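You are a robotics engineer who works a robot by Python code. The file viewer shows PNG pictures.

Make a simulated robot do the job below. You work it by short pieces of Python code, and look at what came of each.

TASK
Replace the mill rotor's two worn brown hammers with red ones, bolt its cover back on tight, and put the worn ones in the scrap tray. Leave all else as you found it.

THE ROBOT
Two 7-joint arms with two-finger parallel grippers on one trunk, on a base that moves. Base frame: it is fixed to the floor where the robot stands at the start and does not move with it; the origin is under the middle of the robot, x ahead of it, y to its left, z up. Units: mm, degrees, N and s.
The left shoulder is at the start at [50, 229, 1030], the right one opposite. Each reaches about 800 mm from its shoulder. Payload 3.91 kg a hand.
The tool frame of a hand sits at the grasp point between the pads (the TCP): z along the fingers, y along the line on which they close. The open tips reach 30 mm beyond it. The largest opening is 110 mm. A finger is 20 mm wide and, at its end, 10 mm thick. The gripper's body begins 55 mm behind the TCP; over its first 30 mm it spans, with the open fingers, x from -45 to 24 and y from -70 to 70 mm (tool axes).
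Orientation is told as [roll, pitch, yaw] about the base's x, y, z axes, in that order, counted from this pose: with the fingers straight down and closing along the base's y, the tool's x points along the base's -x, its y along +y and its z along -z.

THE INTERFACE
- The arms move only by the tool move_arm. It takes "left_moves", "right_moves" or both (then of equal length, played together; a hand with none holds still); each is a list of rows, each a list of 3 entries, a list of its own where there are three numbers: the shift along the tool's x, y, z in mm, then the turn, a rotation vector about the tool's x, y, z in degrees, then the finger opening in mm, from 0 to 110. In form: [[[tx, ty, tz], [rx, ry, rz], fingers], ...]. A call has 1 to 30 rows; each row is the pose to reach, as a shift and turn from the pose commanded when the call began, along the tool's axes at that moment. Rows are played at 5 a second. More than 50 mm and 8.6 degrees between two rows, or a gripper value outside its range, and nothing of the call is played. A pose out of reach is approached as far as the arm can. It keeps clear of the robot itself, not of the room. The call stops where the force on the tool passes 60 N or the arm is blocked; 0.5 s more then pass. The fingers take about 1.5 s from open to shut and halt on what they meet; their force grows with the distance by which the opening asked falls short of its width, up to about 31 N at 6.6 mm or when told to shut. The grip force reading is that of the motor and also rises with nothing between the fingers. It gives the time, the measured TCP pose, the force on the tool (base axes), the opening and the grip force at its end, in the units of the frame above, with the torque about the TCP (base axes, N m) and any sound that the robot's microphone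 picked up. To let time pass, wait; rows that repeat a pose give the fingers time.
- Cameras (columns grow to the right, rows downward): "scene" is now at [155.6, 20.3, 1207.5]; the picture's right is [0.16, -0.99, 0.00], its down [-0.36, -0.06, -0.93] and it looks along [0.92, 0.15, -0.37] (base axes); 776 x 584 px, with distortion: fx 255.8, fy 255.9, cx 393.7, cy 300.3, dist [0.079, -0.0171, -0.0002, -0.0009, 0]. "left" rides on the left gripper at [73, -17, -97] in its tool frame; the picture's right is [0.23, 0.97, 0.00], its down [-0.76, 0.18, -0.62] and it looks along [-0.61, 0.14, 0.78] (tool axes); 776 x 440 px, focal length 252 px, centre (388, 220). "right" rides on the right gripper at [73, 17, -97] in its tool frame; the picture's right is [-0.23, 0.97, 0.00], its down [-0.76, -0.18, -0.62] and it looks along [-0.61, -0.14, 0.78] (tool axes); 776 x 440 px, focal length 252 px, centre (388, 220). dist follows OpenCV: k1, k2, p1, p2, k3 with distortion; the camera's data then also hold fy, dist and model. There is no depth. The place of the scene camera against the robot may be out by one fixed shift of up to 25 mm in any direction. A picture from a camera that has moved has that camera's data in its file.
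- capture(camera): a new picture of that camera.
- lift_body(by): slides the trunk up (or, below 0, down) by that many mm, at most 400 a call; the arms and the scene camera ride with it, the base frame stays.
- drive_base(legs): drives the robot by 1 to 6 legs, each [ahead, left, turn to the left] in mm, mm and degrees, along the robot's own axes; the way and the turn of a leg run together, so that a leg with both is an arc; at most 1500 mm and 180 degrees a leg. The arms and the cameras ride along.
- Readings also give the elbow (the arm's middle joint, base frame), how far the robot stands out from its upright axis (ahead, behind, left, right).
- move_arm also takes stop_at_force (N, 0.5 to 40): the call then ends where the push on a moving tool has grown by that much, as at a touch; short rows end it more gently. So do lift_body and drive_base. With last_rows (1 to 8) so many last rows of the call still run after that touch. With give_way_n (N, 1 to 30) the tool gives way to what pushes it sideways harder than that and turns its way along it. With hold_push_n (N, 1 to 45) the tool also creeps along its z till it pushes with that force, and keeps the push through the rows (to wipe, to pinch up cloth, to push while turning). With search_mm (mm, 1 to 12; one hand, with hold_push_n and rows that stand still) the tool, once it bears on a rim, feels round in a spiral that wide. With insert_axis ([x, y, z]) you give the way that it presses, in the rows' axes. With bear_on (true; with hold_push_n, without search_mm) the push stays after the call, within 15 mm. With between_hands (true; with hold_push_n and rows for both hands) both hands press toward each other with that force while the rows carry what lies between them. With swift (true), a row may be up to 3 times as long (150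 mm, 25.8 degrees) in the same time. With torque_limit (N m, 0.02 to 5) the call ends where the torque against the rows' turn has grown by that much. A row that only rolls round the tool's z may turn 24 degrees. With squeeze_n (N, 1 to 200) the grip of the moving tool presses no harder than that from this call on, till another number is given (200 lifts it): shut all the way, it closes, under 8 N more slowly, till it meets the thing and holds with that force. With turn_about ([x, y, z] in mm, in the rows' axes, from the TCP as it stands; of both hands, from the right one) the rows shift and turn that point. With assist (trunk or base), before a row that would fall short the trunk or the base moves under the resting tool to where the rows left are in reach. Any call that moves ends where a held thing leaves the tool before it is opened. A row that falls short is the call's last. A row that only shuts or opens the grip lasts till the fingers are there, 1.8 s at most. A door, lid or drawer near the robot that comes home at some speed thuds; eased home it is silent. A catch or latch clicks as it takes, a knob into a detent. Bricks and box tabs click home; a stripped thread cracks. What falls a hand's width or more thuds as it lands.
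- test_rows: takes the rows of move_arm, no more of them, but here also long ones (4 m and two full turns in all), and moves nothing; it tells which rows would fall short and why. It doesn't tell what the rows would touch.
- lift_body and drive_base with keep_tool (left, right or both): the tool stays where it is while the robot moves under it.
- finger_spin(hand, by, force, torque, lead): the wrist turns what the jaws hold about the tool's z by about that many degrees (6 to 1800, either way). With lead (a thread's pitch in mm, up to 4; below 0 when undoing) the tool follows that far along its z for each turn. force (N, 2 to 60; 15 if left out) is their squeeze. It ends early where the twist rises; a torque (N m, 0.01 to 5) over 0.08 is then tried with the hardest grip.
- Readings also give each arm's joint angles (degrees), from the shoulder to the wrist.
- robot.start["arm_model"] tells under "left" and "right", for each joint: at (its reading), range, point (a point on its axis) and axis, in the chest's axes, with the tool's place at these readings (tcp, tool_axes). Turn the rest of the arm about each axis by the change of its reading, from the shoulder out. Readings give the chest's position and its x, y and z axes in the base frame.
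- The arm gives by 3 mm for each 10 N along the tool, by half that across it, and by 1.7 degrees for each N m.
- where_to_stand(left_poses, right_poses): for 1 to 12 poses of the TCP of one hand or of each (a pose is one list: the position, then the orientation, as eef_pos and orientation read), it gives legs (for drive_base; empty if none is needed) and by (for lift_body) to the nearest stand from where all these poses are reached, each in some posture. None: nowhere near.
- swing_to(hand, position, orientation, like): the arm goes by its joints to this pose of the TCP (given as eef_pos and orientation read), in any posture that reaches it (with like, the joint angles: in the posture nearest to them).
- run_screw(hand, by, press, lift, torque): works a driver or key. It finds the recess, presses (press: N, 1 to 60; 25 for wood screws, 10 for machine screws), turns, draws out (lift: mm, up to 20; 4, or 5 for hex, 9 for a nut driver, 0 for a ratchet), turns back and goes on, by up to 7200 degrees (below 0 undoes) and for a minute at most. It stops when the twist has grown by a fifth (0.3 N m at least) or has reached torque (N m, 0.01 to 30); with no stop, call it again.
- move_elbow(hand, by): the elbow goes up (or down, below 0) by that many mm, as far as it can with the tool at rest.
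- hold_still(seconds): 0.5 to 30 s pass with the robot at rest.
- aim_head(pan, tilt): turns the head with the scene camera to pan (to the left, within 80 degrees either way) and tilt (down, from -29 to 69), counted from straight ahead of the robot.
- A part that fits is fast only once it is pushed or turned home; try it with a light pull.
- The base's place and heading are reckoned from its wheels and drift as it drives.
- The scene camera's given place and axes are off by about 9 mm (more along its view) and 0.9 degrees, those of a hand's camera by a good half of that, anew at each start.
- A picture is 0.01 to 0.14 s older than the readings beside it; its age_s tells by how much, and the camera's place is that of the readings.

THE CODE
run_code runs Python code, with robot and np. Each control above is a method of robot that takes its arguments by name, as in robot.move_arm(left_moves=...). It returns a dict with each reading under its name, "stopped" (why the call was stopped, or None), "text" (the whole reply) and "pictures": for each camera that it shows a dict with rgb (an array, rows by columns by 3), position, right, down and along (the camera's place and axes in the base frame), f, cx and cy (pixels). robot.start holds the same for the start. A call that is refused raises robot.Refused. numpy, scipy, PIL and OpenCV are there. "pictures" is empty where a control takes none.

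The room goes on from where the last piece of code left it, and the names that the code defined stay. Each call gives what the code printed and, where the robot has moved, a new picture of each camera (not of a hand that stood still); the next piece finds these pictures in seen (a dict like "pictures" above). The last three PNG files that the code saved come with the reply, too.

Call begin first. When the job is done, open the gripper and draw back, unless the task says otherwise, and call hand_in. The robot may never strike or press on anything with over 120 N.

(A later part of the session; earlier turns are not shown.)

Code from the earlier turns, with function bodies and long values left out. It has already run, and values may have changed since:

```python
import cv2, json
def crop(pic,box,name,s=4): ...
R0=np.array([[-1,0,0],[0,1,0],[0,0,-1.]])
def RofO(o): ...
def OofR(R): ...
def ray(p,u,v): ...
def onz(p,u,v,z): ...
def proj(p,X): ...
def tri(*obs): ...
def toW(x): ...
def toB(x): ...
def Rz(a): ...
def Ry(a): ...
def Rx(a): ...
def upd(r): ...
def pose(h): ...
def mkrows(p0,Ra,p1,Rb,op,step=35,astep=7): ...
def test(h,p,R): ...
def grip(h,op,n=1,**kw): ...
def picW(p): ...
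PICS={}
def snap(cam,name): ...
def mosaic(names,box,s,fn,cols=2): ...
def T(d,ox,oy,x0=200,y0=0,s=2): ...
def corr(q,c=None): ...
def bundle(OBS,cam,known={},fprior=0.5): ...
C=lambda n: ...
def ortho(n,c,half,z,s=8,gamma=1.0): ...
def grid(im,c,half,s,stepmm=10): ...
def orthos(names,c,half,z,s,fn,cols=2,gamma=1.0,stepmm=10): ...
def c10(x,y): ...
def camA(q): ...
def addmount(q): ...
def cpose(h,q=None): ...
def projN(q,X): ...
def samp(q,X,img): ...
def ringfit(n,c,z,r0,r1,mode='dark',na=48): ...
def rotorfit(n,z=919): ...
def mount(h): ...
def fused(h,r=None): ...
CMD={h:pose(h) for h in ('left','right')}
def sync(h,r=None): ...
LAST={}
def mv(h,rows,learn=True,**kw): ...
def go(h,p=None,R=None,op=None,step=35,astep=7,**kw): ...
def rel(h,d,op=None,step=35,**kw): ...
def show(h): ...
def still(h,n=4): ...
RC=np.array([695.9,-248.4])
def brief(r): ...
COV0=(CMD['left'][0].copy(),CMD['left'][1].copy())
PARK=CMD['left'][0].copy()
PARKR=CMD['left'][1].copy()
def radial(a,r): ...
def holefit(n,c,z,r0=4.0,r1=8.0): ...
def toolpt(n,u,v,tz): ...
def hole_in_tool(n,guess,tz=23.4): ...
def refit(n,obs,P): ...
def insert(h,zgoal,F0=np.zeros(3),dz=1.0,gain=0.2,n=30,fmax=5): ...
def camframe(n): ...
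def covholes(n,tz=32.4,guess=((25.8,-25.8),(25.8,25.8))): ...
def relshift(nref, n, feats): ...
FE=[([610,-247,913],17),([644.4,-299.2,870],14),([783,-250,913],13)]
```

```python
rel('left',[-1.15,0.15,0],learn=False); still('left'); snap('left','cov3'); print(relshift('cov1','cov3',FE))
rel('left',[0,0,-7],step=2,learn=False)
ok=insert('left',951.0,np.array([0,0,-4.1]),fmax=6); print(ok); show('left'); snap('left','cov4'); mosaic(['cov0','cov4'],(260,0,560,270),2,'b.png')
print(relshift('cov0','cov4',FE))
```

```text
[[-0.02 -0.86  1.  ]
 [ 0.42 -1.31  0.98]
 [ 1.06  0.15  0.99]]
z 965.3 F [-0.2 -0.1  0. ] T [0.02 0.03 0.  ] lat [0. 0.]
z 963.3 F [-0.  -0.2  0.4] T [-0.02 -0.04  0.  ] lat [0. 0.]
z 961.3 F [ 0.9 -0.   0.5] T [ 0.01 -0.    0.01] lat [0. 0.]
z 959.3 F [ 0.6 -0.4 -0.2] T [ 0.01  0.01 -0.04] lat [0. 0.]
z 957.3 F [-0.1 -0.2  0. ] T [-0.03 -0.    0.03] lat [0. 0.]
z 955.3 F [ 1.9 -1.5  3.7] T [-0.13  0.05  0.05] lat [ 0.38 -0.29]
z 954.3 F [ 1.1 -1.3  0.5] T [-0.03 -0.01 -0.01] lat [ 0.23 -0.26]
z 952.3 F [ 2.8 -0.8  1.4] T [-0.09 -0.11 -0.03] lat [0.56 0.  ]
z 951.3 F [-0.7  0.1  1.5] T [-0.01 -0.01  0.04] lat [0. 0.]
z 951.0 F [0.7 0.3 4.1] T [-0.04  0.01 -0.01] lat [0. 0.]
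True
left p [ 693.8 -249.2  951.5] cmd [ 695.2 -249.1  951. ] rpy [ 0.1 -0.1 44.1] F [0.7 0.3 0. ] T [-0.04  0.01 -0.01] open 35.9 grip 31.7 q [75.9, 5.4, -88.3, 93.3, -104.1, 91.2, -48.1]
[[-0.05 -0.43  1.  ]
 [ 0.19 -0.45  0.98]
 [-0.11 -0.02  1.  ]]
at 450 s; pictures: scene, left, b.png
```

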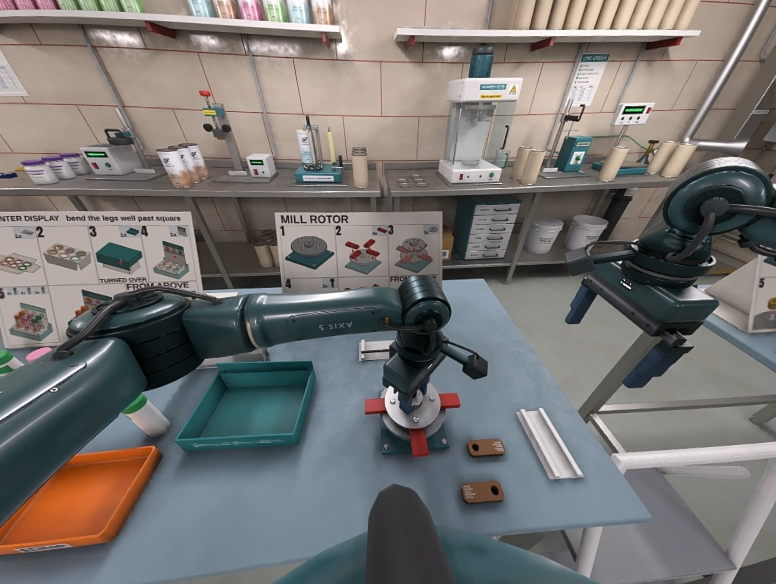

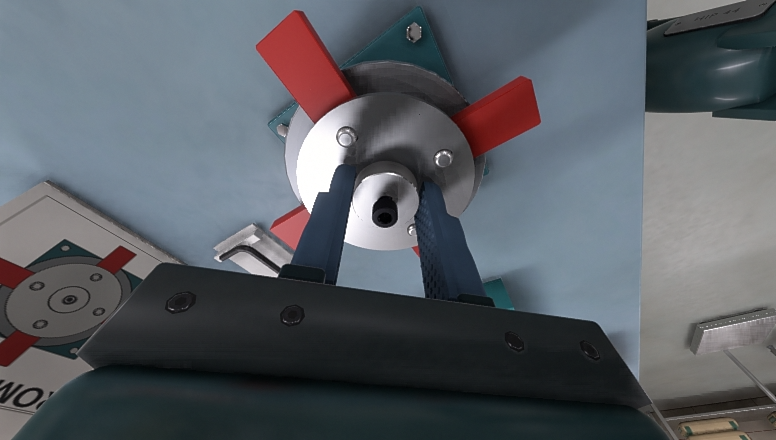

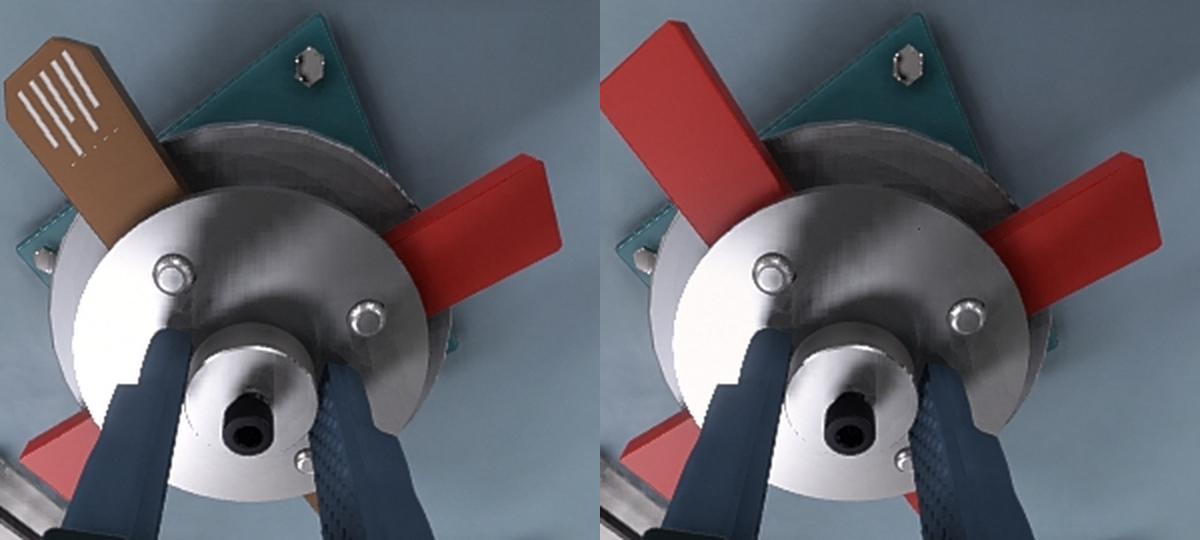

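```python
rel('left',[0,0,-1.5],learn=False); print(still('left')); rel('left',[0,0,1.5],learn=False)
grip('left',50,2,learn=False); sync('left'); rel('left',[0,0,35],step=8)
go('left',[*RC,988],Rz(120)@R0,op=24); go('left',[*RC,986],Rz(180)@R0); go('left',[*RC,984],Rz(180)@R0); snap('left','b0'); rotorfit('b0')
r=go('left',[*RC,971.3],None,step=2,stop_at_force=3); show('left'); snap('left','b1')
grip('left',9,2,learn=False); show('left'); print(still('left'))
mosaic(['b0','b1'],(310,110,470,260),4,'b.png')
```

```text
(array([-0.73450584,  0.37483486,  2.9       ]), array([-0.0299893, -0.0854438, -0.01     ]))
b0 [ 695.3  -248.72    5.51] span 72.15 73.48 mnt [ 74.3 -17.1 -98.9] [-38.49  -0.1   76.82]
left p [ 698.1 -248.5  971.1] cmd [ 696.3 -248.4  971.3] rpy [  0.    0.  179.8] F [-0.5 -0.7  0.4] T [ 0.02 -0.01  0.  ] open 23.6 grip 0.1 q [72.1, 4.9, -80.9, 93.6, -107.5, 98.3, 85.9]
left p [ 696.6 -248.6  972.3] cmd [ 696.3 -248.4  971.3] rpy [1.000e-01 0.000e+00 1.798e+02] F [-0.6 -0.3 -0.2] T [0.01 0.05 0.03] open 11.8 grip 11.8 q [72.0, 4.9, -80.9, 93.7, -107.5, 98.3, 86.0]
(array([-0.42728165, -0.51713672, -0.1       ]), array([-0.01199321, -0.00749419, -0.03      ]))
at 462 s; pictures: scene, left, b.png
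```

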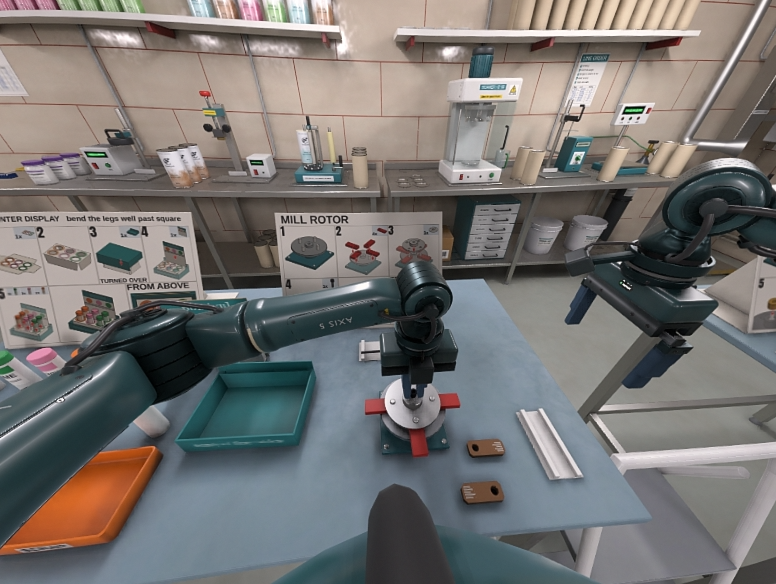

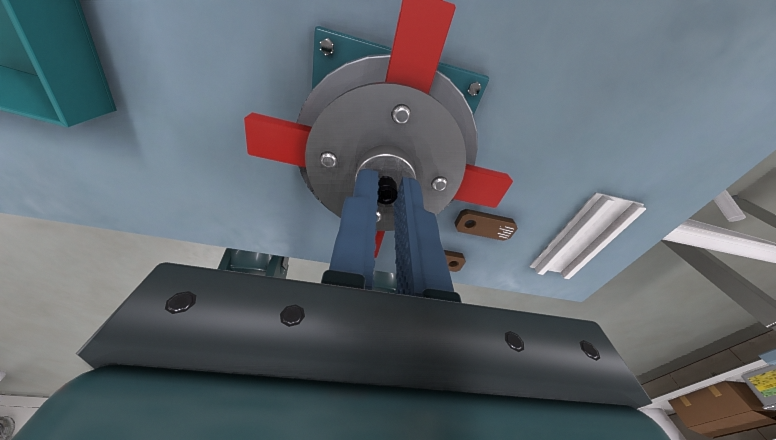

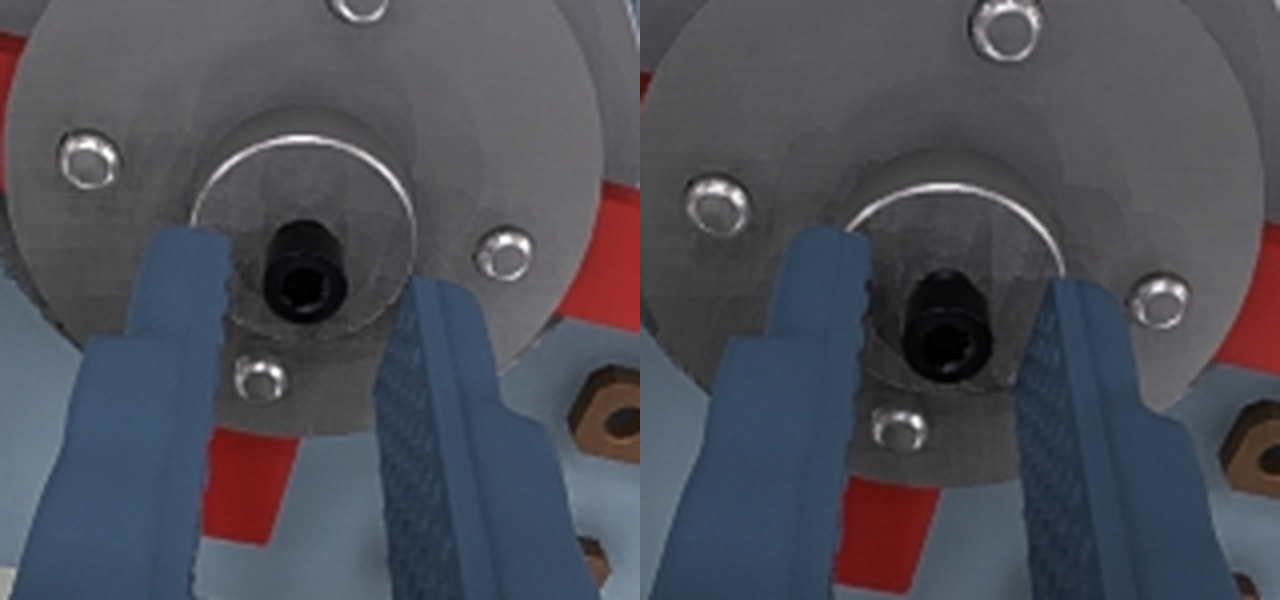

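```python
rel('left',[0,0,-0.7],learn=False); print(still('left'))
r=upd(robot.finger_spin(hand='left',by=720,force=15,lead=1.25)); brief(r); sync('left'); LAST['left']=pose('left'); show('left')
snap('left','b2'); mosaic(['b1','b2'],(310,110,470,260),4,'b.png')
```

```text
(array([-0.56958352,  0.64465077, -0.3       ]), array([-0.0194874 ,  0.00449902, -0.03      ]))
['t: 499.9', 'fingers rolled: 720.0', 'strokes: 5']
left p [ 695.1 -248.1  970. ] cmd [ 695.1 -248.1  970. ] rpy [-0.4  0.  -0.4] F [-0.2 -0.4  0.4] T [-0.01 -0.01  0.  ] open 19.9 grip 0.0 q [84.6, 5.8, -94.4, 94.3, -95.8, 85.0, -91.3]
at 500 s; pictures: scene, left, b.png
```

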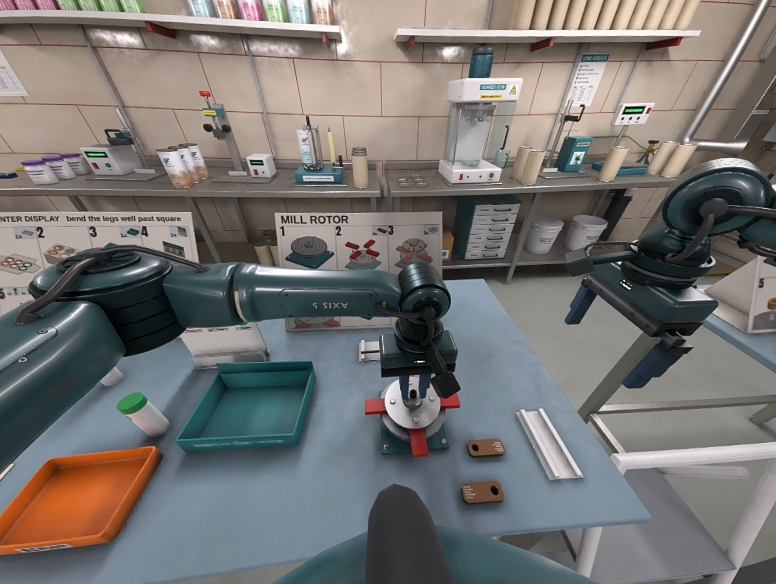

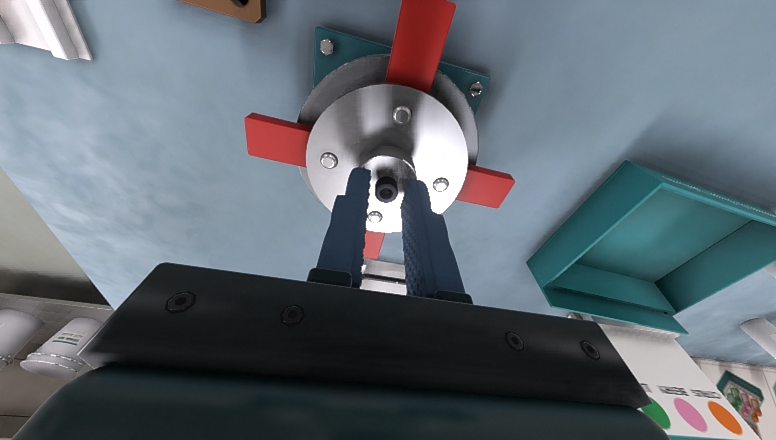

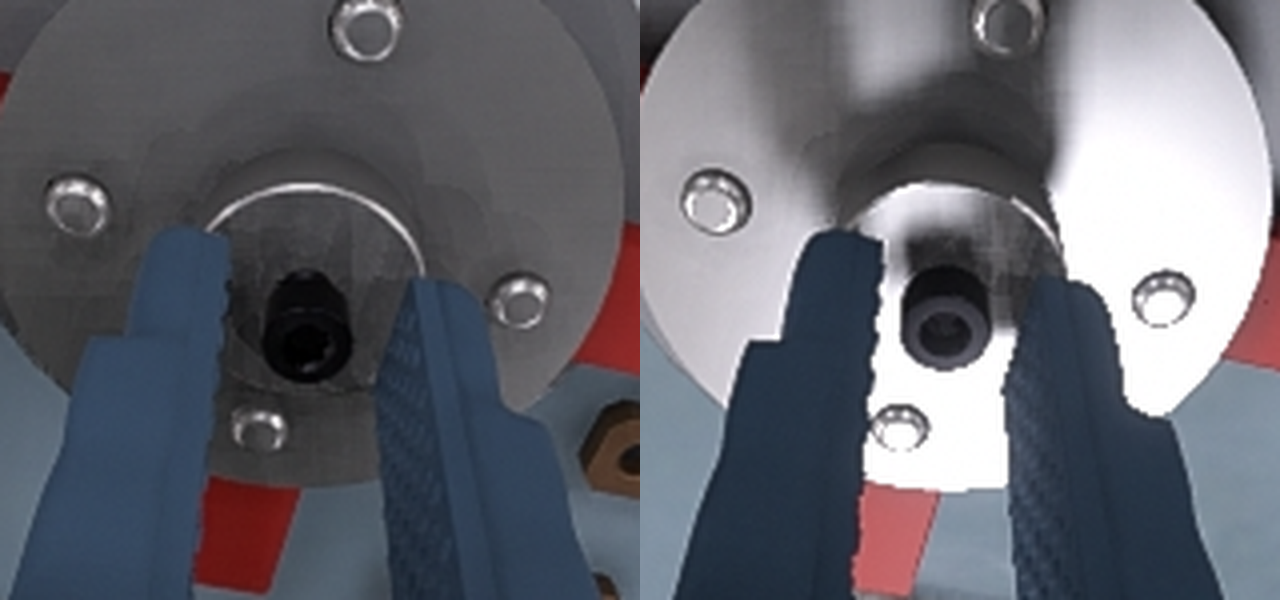

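```python
go('left',[*RC,968.8],Rz(0)@R0,op=20)
r=upd(robot.finger_spin(hand='left',by=1200,force=15,lead=1.25)); brief(r); sync('left'); LAST['left']=pose('left'); show('left')
snap('left','b3'); mosaic(['b2','b3'],(310,110,470,260),4,'b.png')
```

```text
['t: 564.5', 'fingers rolled: 1140.0', 'strokes: 7']
left p [ 695.9 -248.9  967.4] cmd [ 695.9 -248.9  967.4] rpy [  0.    0.  -61.1] F [0.3 0.3 1. ] T [ 0.01  0.01 -0.02] open 20.3 grip 0.1 q [86.7, 5.2, -97.1, 93.7, -93.7, 82.8, -152.0]
at 565 s; pictures: scene, left, b.png
```

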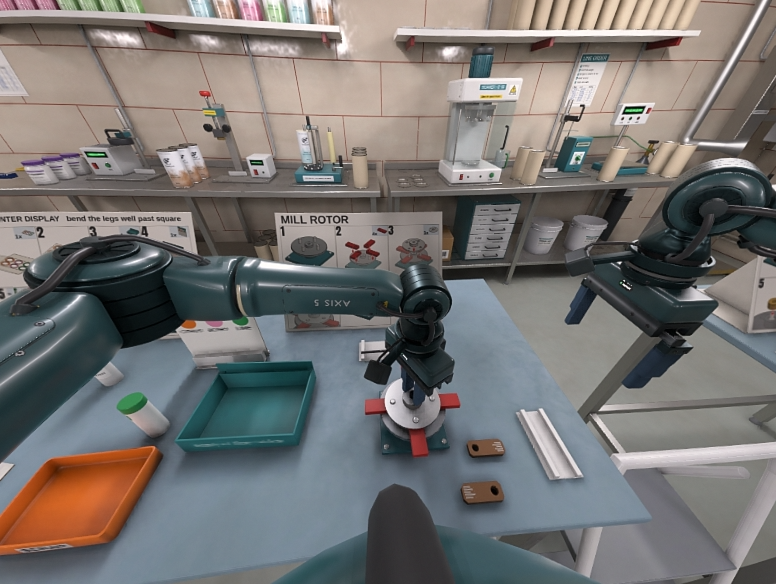

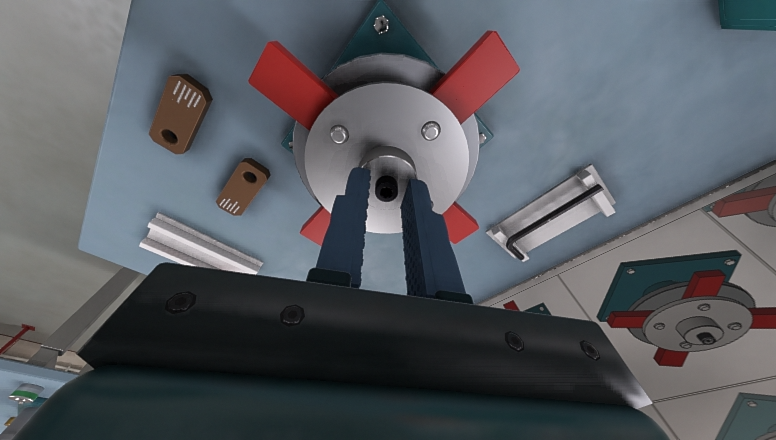

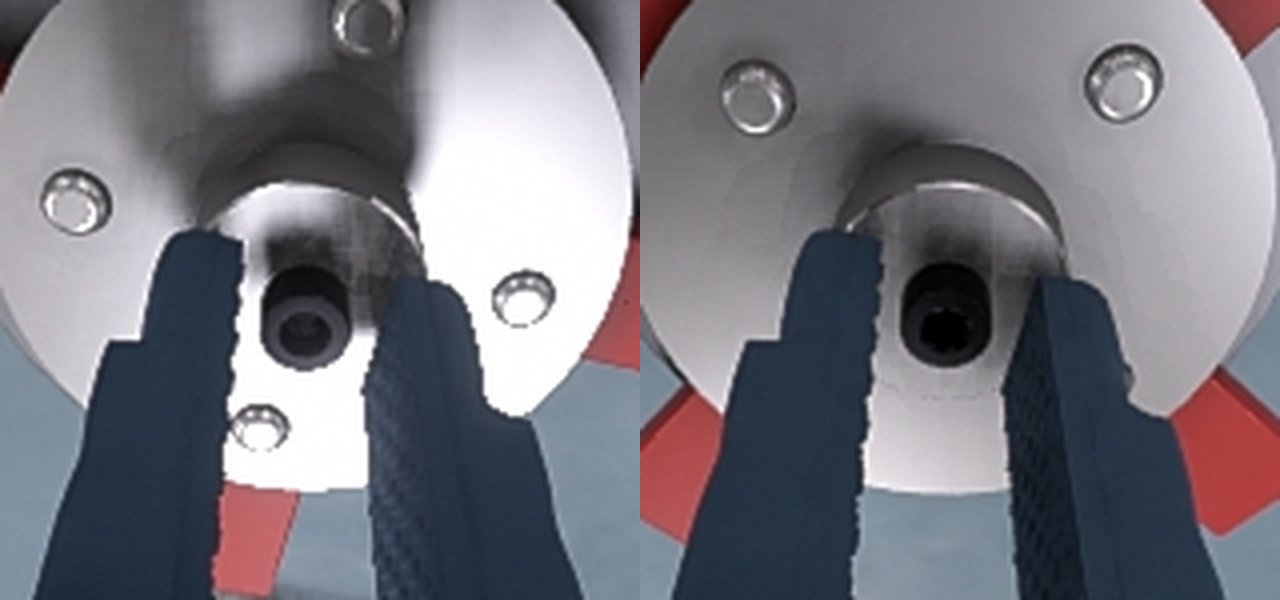

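```python
print(r['stopped'])
go('left',[*RC,966.0],Rz(30)@R0,op=20); go('left',[*RC,965.8],Rz(120)@R0,op=20); show('left')
grip('left',0,2,learn=False); print(still('left'))
for i in range(10):
    r=mv('left',[[[0,0,0],[0,0,3],0],[[0,0,0],[0,0,6],0],[[0,0,0],[0,0,6],0],[[0,0,0],[0,0,6],0]],learn=False); print(OofR(LAST['left'][1]).round(1),toW(r['left_force']).round(1),toW(r['left_wrist_torque']).round(2),r['left_opening'])
```

```text
None
left p [ 695.1 -248.1  967. ] cmd [ 695.6 -248.3  966.2] rpy [-2.0e-01 -1.0e-01  1.2e+02] F [-0.5  0.4  0.4] T [-0.03  0.01 -0.03] open 20.3 grip 0.1 q [82.0, 5.6, -92.4, 93.9, -98.2, 87.6, 28.7]
(array([ 0.04499021,  0.19487401, -0.1       ]), array([-0.03222627,  0.03822914,  0.03      ]))
[-1.000e-01 -2.000e-01  1.143e+02] [-0.4  2.2  0.5] [ 0.06 -0.    0.08] 11.8
[-1.000e-01 -3.000e-01  1.081e+02] [-0.3  2.1  0.3] [0.04 0.01 0.07] 11.8
[1.000e-01 1.000e-01 1.023e+02] [-0.1  0.4  0.1] [-0.01  0.    0.1 ] 11.9
[-0.1  0.1 96.4] [0.9 0.6 0. ] [0.03 0.02 0.1 ] 11.9
[-0.2  0.  90.3] [-0.5  0.   0.7] [-0.01 -0.02  0.12] 11.8
[-0.4  0.1 84.5] [ 2.6  0.7 -0.3] [-0.01 -0.03  0.11] 11.9
[-0.4 -0.2 78.3] [3. 2. 0.] [ 0.01 -0.01  0.12] 12.3
[-0.2 -0.2 71.9] [2.5 1.7 2.4] [-0.01 -0.03  0.06] 12.2
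[ 0.  -0.2 66.3] [3.4 1.2 2.9] [ 0.04 -0.07  0.07] 11.8
[-0.3 -0.1 60.1] [ 3.5 -1.2  0.9] [-0.03 -0.07  0.07] 11.7
at 581 s; pictures: scene, left
```

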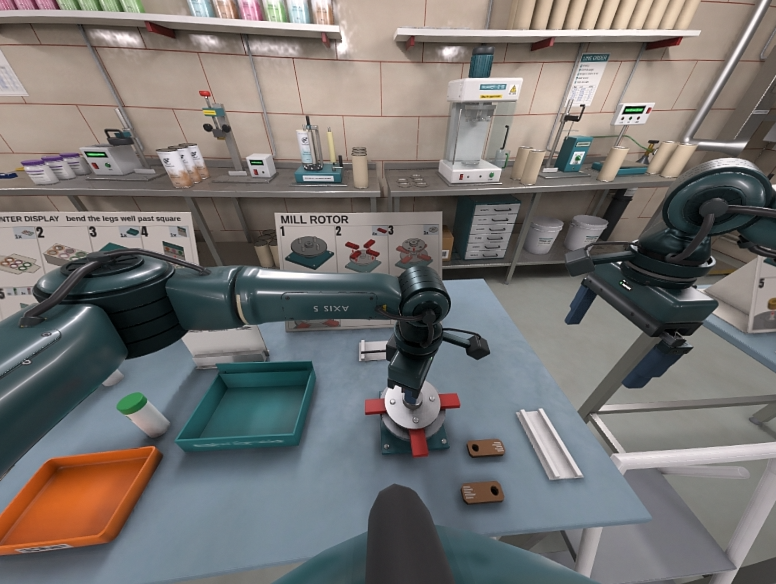

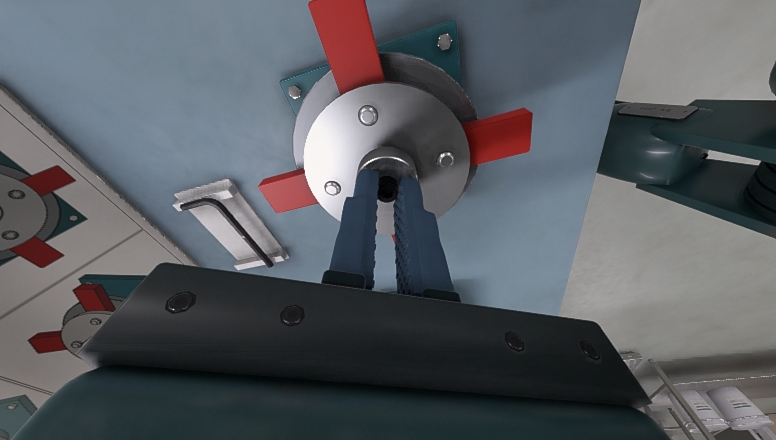

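```python
grip('left',40,2,learn=False); sync('left'); rel('left',[0,0,25],step=8)
go('left',[*RC,990],Rz(150)@R0,op=110)
for i,(p,y) in enumerate([([694,-247,990],180),([704,-247,985],180),([684,-245,985],195)]):
    go('left',p,Rz(y)@R0); upd(robot.hold_still(seconds=0.5)); snap('left','x%d'%i); rotorfit('x%d'%i,920)
orthos(['x0','x1','x2'],RC,10,942,22,'a.png',3,0.45,5)
go('left',[720,-240,1020],Rz(89)@R0); go('left',[800,-205,1010],Rz(45)@R0); go('left',[845,-203,960],Rz(0)@R0,op=110); upd(robot.hold_still(seconds=0.5)); snap('left','ky1'); show('left')
go('left',[845,-203,990],Rz(0)@R0); go('left',[835,-200,985],Rz(89)@R0,op=60); upd(robot.hold_still(seconds=0.5)); snap('left','ky2'); show('left')
orthos(['ky1','ky2'],[865,-200],58,874,6,'b.png',2)
```

```text
x0 [ 695.32 -249.25    5.48] span 73.95 73.21 mnt [ 73.9 -17.7 -98.9] [-3.868e+01 -2.000e-02  7.692e+01]
x1 [ 695.29 -248.09    5.55] span 73.72 73.14 mnt [ 73.2 -17.6 -97.2] [-38.65  -0.    76.92]
x2 [ 695.98 -248.98    5.33] span 73.21 73.1 mnt [ 73.2 -16.2 -97. ] [-3.876e+01 -1.000e-02  7.700e+01]
left p [ 843.3 -203.2  959.6] cmd [ 844.7 -203.   959.9] rpy [-0.2  0.2  0.2] F [-0.7 -0.7  0.2] T [ 0.03 -0.02  0.03] open 109.8 grip 0.1 q [83.5, 3.8, -92.7, 61.6, -94.1, 84.2, -121.5]
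left p [ 834.7 -201.4  984.8] cmd [ 834.9 -200.2  985. ] rpy [-0.1  0.  89.1] F [-0.4 -0.5  0.6] T [ 0.    0.   -0.02] open 59.8 grip 0.1 q [85.2, 5.7, -90.5, 66.1, -93.9, 87.1, -30.3]
at 602 s; pictures: scene, left, a.png, b.png
```

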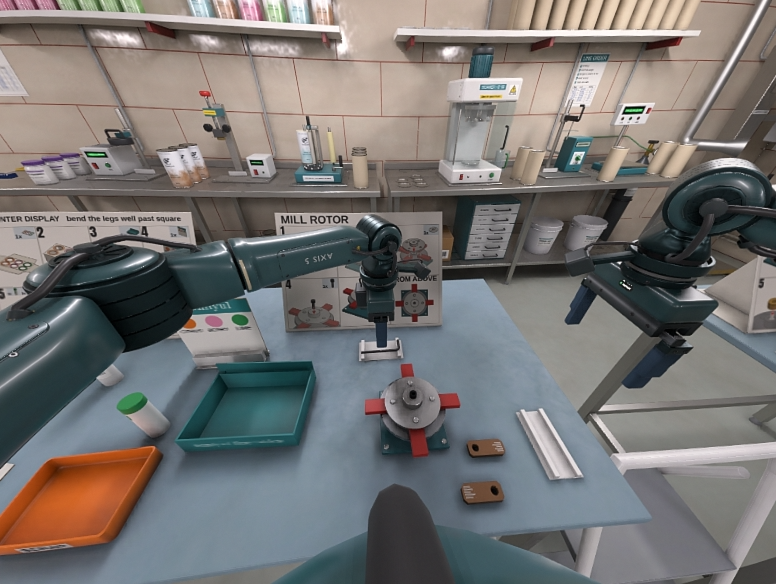

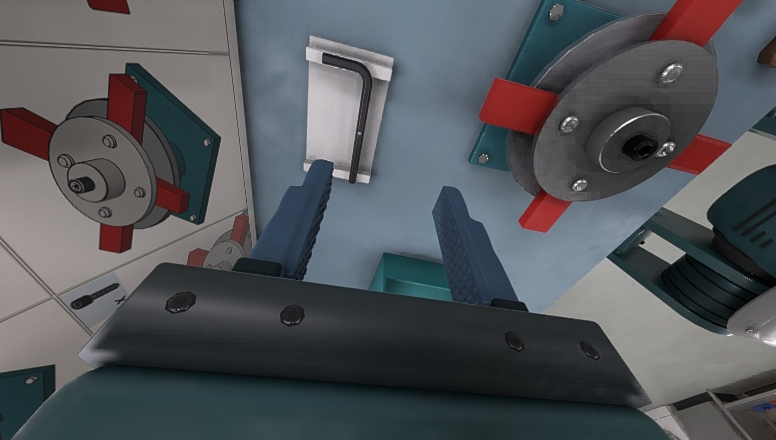

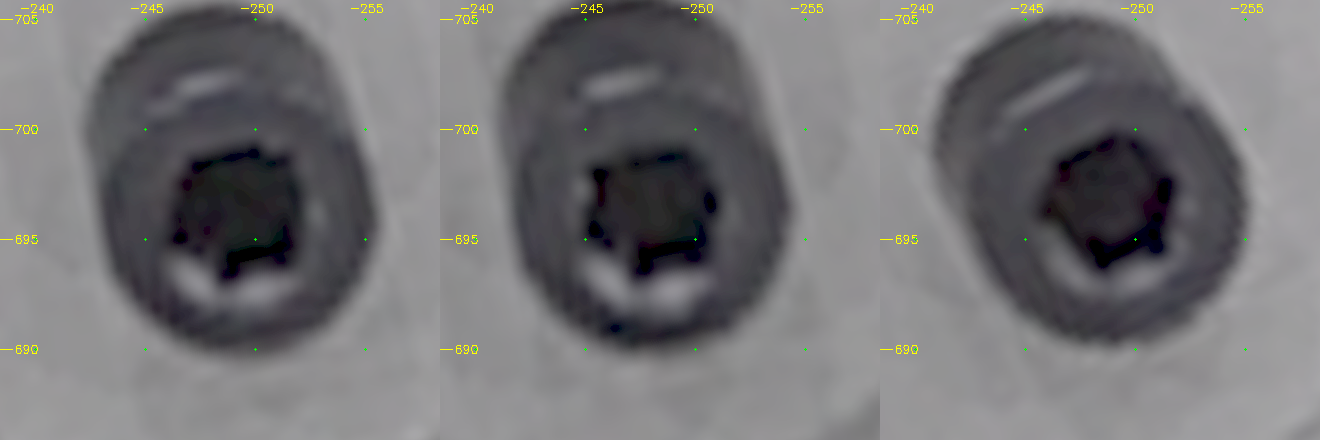

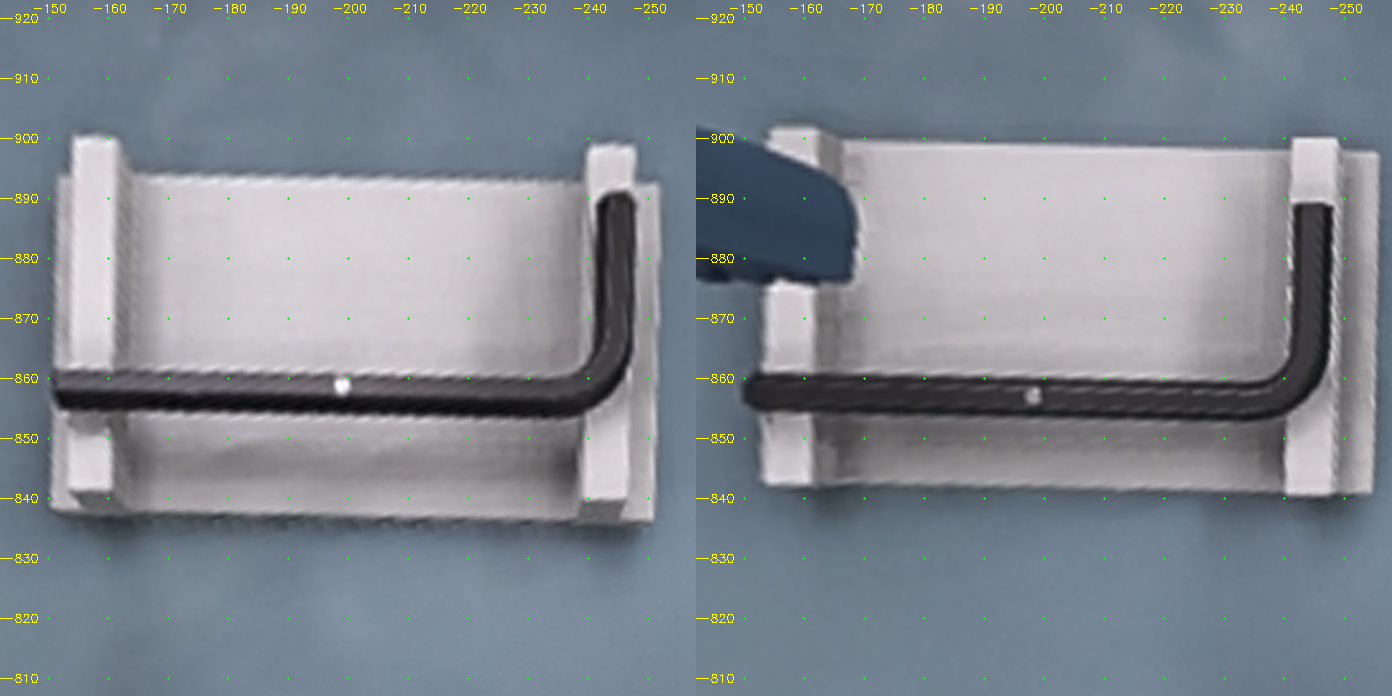

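```python
q=C('ky2'); print('card foot',onz(q,237,20,859).round(),onz(q,254,240,859).round())
go('left',[780,-120,1060],Rz(30)@R0); go('left',[700,80,1100],Rz(0)@R0,op=30); show('left')
KG=np.array([857.7,-179.3]); RK=Rz(-91)@R0
go('right',[780,-300,1040],RK,op=26); print(test('right',[*KG,897],RK))
go('right',[*KG,980],RK,step=25); go('right',[*KG,935],RK,step=15); go('right',[*KG,915],RK,step=6); show('right'); snap('right','ky3')
orthos(['ky3'],[865,-200],58,874,7,'b.png',1); print(toolpt('ky3',388,180,41))
```

```text
card foot [ 950. -253.  859.] [964. -40. 859.]
left p [ 703.3   82.1 1099.4] cmd [ 700.5   80.3 1099.9] rpy [0.1 0.  0. ] F [ 0.3 -0.5  1. ] T [0.   0.02 0.01] open 29.9 grip 0.1 q [93.1, 63.8, -79.3, 117.5, -82.5, 101.4, -125.3]
every row is in reach
right p [ 858.6 -179.7  914.3] cmd [ 857.8 -179.4  914.9] rpy [  0.1   0.  -91. ] F [ 0.1 -0.3  0.4] T [-0.02  0.   -0.01] open 26.2 grip 0.1 q [82.3, 0.5, -101.1, 53.1, -89.7, 76.5, -35.9]
[-5.54177606 -1.81716738 41.        ]
at 613 s; pictures: scene, right, left, b.png
```

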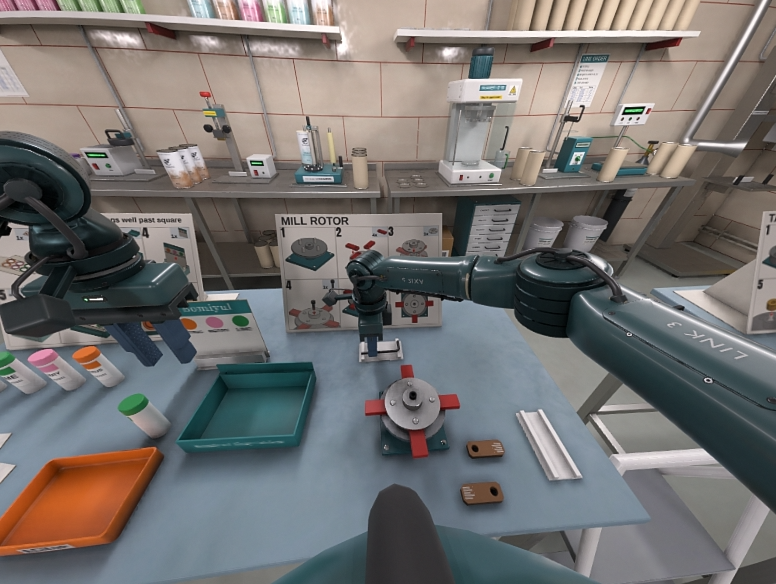

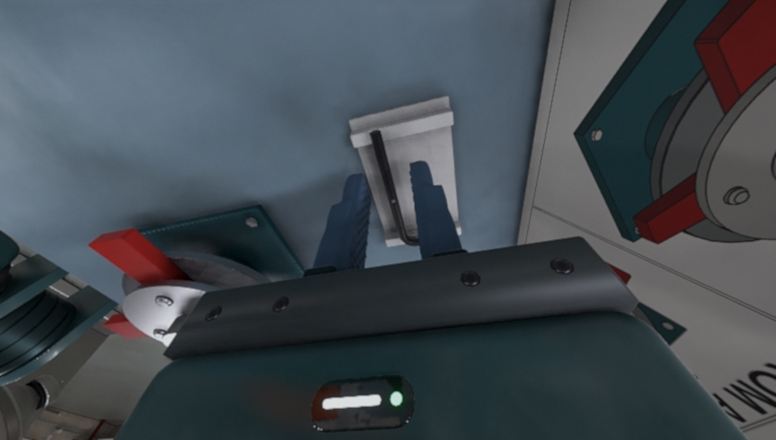

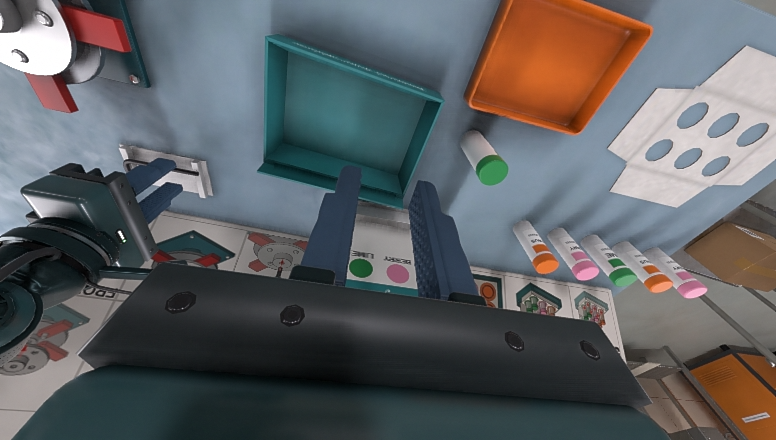

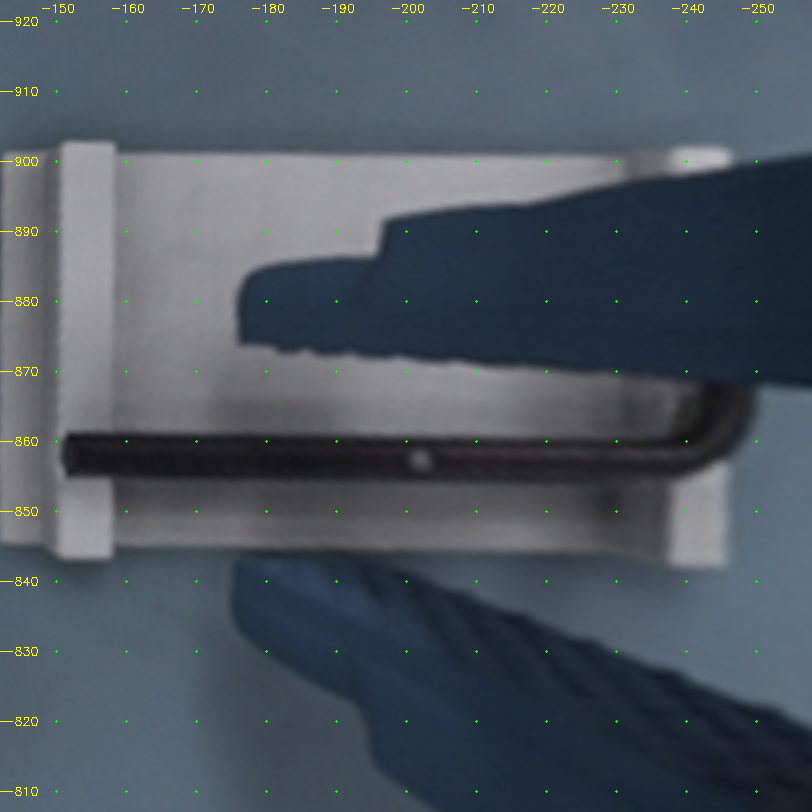

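```python
r=go('right',[*KG,897.3],RK,step=2,stop_at_force=3); go('right',[*KG,897.3],RK); show('right'); snap('right','ky4')
mv('right',[[[0,0,0],[0,0,0],o] for o in (16,12,9,6,3,0,0)],learn=False); show('right'); print(still('right')); snap('right','ky5'); KPOSE=(CMD['right'][0].copy(),CMD['right'][1].copy())
rel('right',[0,0,10],step=2); show('right'); rel('right',[0,0,50],step=10); snap('right','ky6'); snap('left','t')
mosaic(['ky4','ky5','ky6'],(330,110,470,280),3,'a.png',3); crop(PICS['t'],(60,100,260,260),'b.png',5)
```

```text
right p [ 858.7 -180.6  897.3] cmd [ 857.9 -179.5  897.3] rpy [  0.1   0.  -91. ] F [ 0.  -0.8  0.4] T [0.   0.   0.01] open 26.2 grip 0.1 q [80.5, 0.0, -101.8, 51.8, -90.4, 75.0, -36.4]
right p [ 858.8 -181.   897.3] cmd [ 857.9 -179.5  897.3] rpy [  0.1  -0.2 -91.2] F [-0.7  0.4  0. ] T [-0.02 -0.03  0.  ] open 6.2 grip 9.6 q [80.5, 0.1, -101.8, 51.8, -90.4, 75.0, -36.2]
(array([ 0.01503852,  0.50968014, -0.5       ]), array([ 0.01048936, -0.04347382,  0.        ]))
right p [ 856.9 -179.   907.2] cmd [ 857.7 -179.4  907.3] rpy [  0.1  -0.2 -91.2] F [ 0.3  0.2 -0.5] T [ 0.   -0.03  0.  ] open 6.2 grip 9.9 q [81.5, 0.4, -101.4, 52.8, -90.1, 75.8, -35.6]
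at 626 s; pictures: scene, right, a.png, b.png
```

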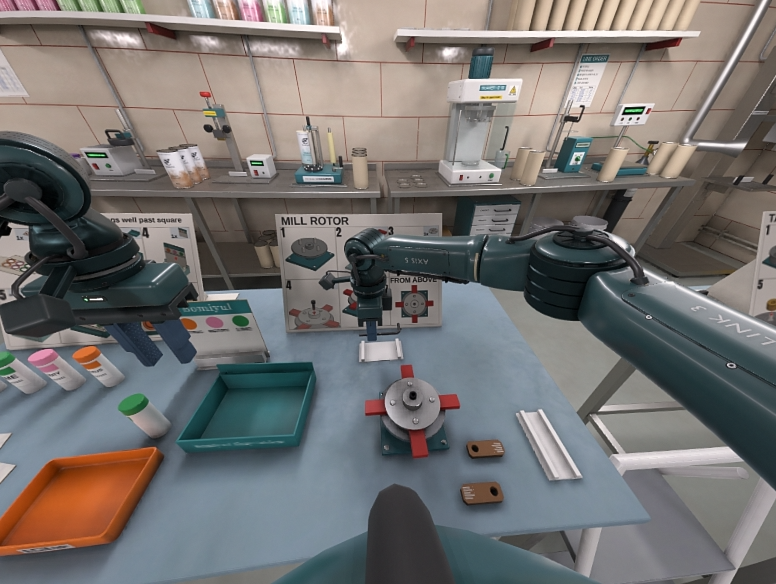

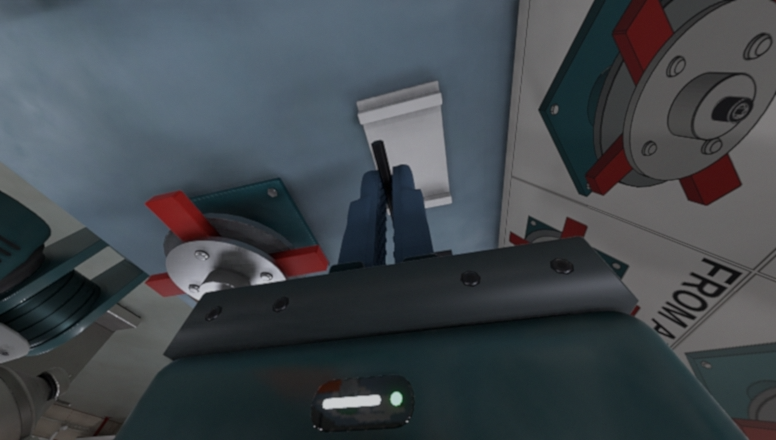

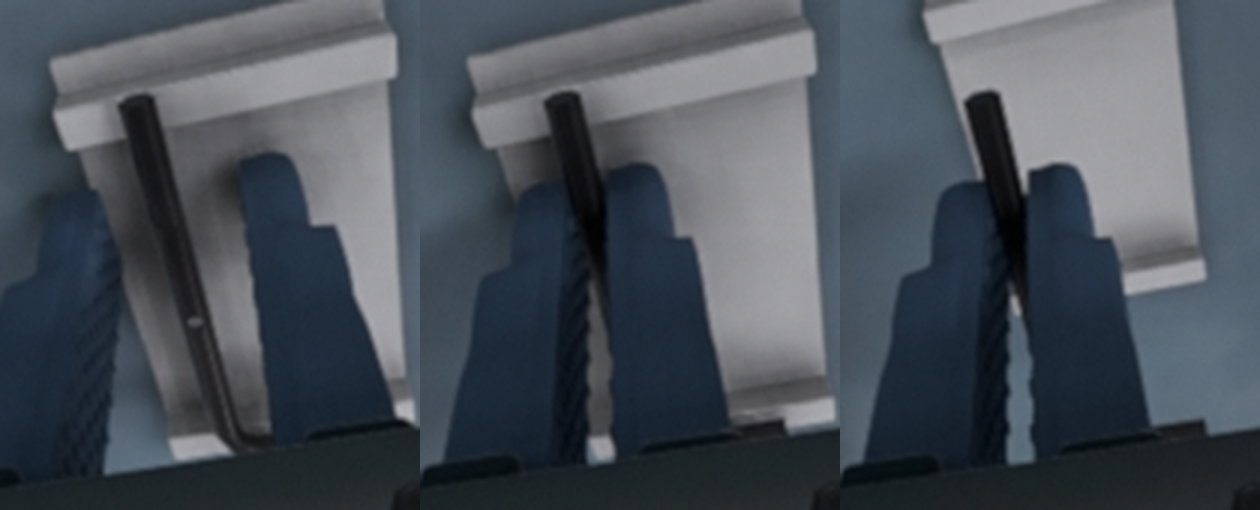

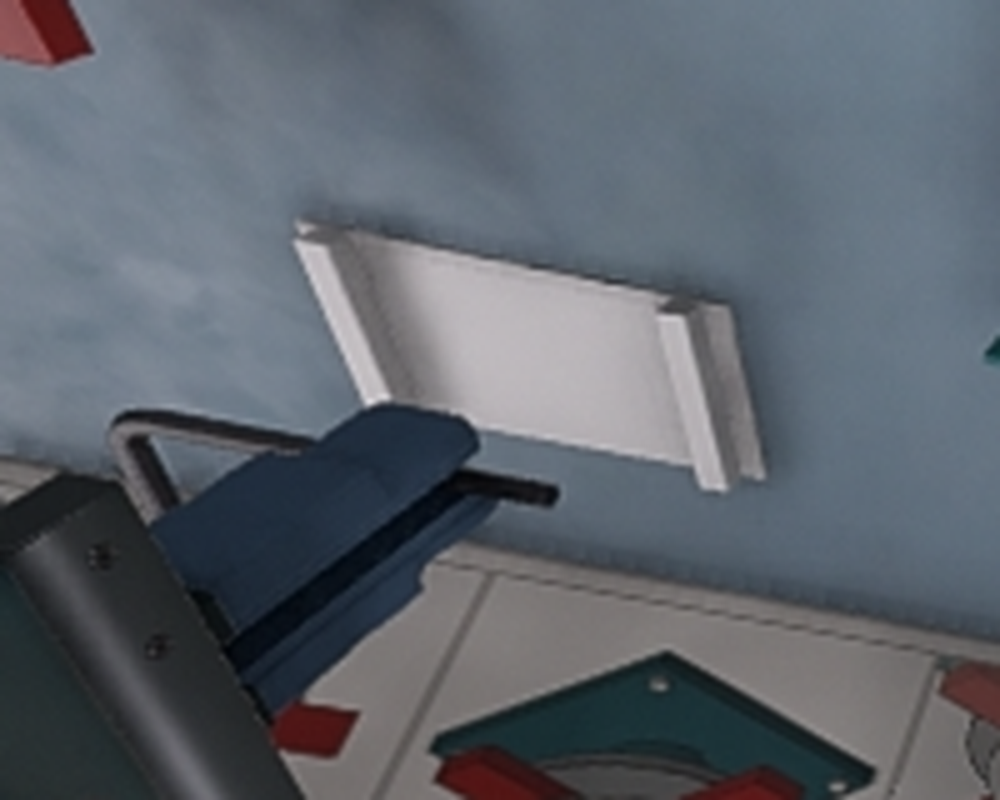

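```python
c45=np.sqrt(.5)
KC=np.array([670,-170,1030.]); kl=np.array([1.,0,0]); ks=np.array([0,-c45,-c45]); kn=np.array([0,c45,-c45])
RA=np.stack([kl,ks,kn],1); RB=np.stack([-kl,kn,ks],1); print(np.linalg.det(RA),np.linalg.det(RB))
pA=KC+65*kl-23.3*kn; pB=KC+22*kl-23*ks
go('right',[800,-200,1040],RK,step=20); go('right',[750,-200,1050],Rz(-180)@R0,step=20,astep=5)
t=test('right',pA,RA); print(t)
if 'every' in t: go('right',pA,RA,step=20,astep=5); go('right',pA,RA); show('right')
t=test('left',pB-70*ks,RB); print(t)
if 'every' in t: go('left',pB-70*ks,RB,op=30,step=20,astep=5); go('left',pB-70*ks,RB); show('left'); snap('left','ho1'); snap('right','ho1r')
print(test('left',pB,RB))
s=snap('scene','s'); crop(s,(250,220,530,460),'a.png',4)
```

```text
1.0 1.0
every row is in reach
right p [ 735.6 -186.7 1045.6] cmd [ 735.1 -186.5 1046.3] rpy [-4.500e+01 -1.000e-01  1.797e+02] F [ 0.8  1.6 -0.3] T [ 0.01 -0.01  0.02] open 6.2 grip 9.7 q [82.3, 38.6, -87.1, 108.7, -77.5, 48.6, 62.9]
every row is in reach
left p [ 692.6 -103.7 1094.8] cmd [ 692.1 -104.1 1095.6] rpy [-45.   -0.1   0. ] F [ 0.1 -0.  -0.5] T [-0.   -0.01 -0.05] open 29.9 grip 0.1 q [80.1, 56.9, -74.8, 122.0, -69.9, 58.3, -120.2]
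every row is in reach
at 638 s; pictures: scene, right, left, a.png
```

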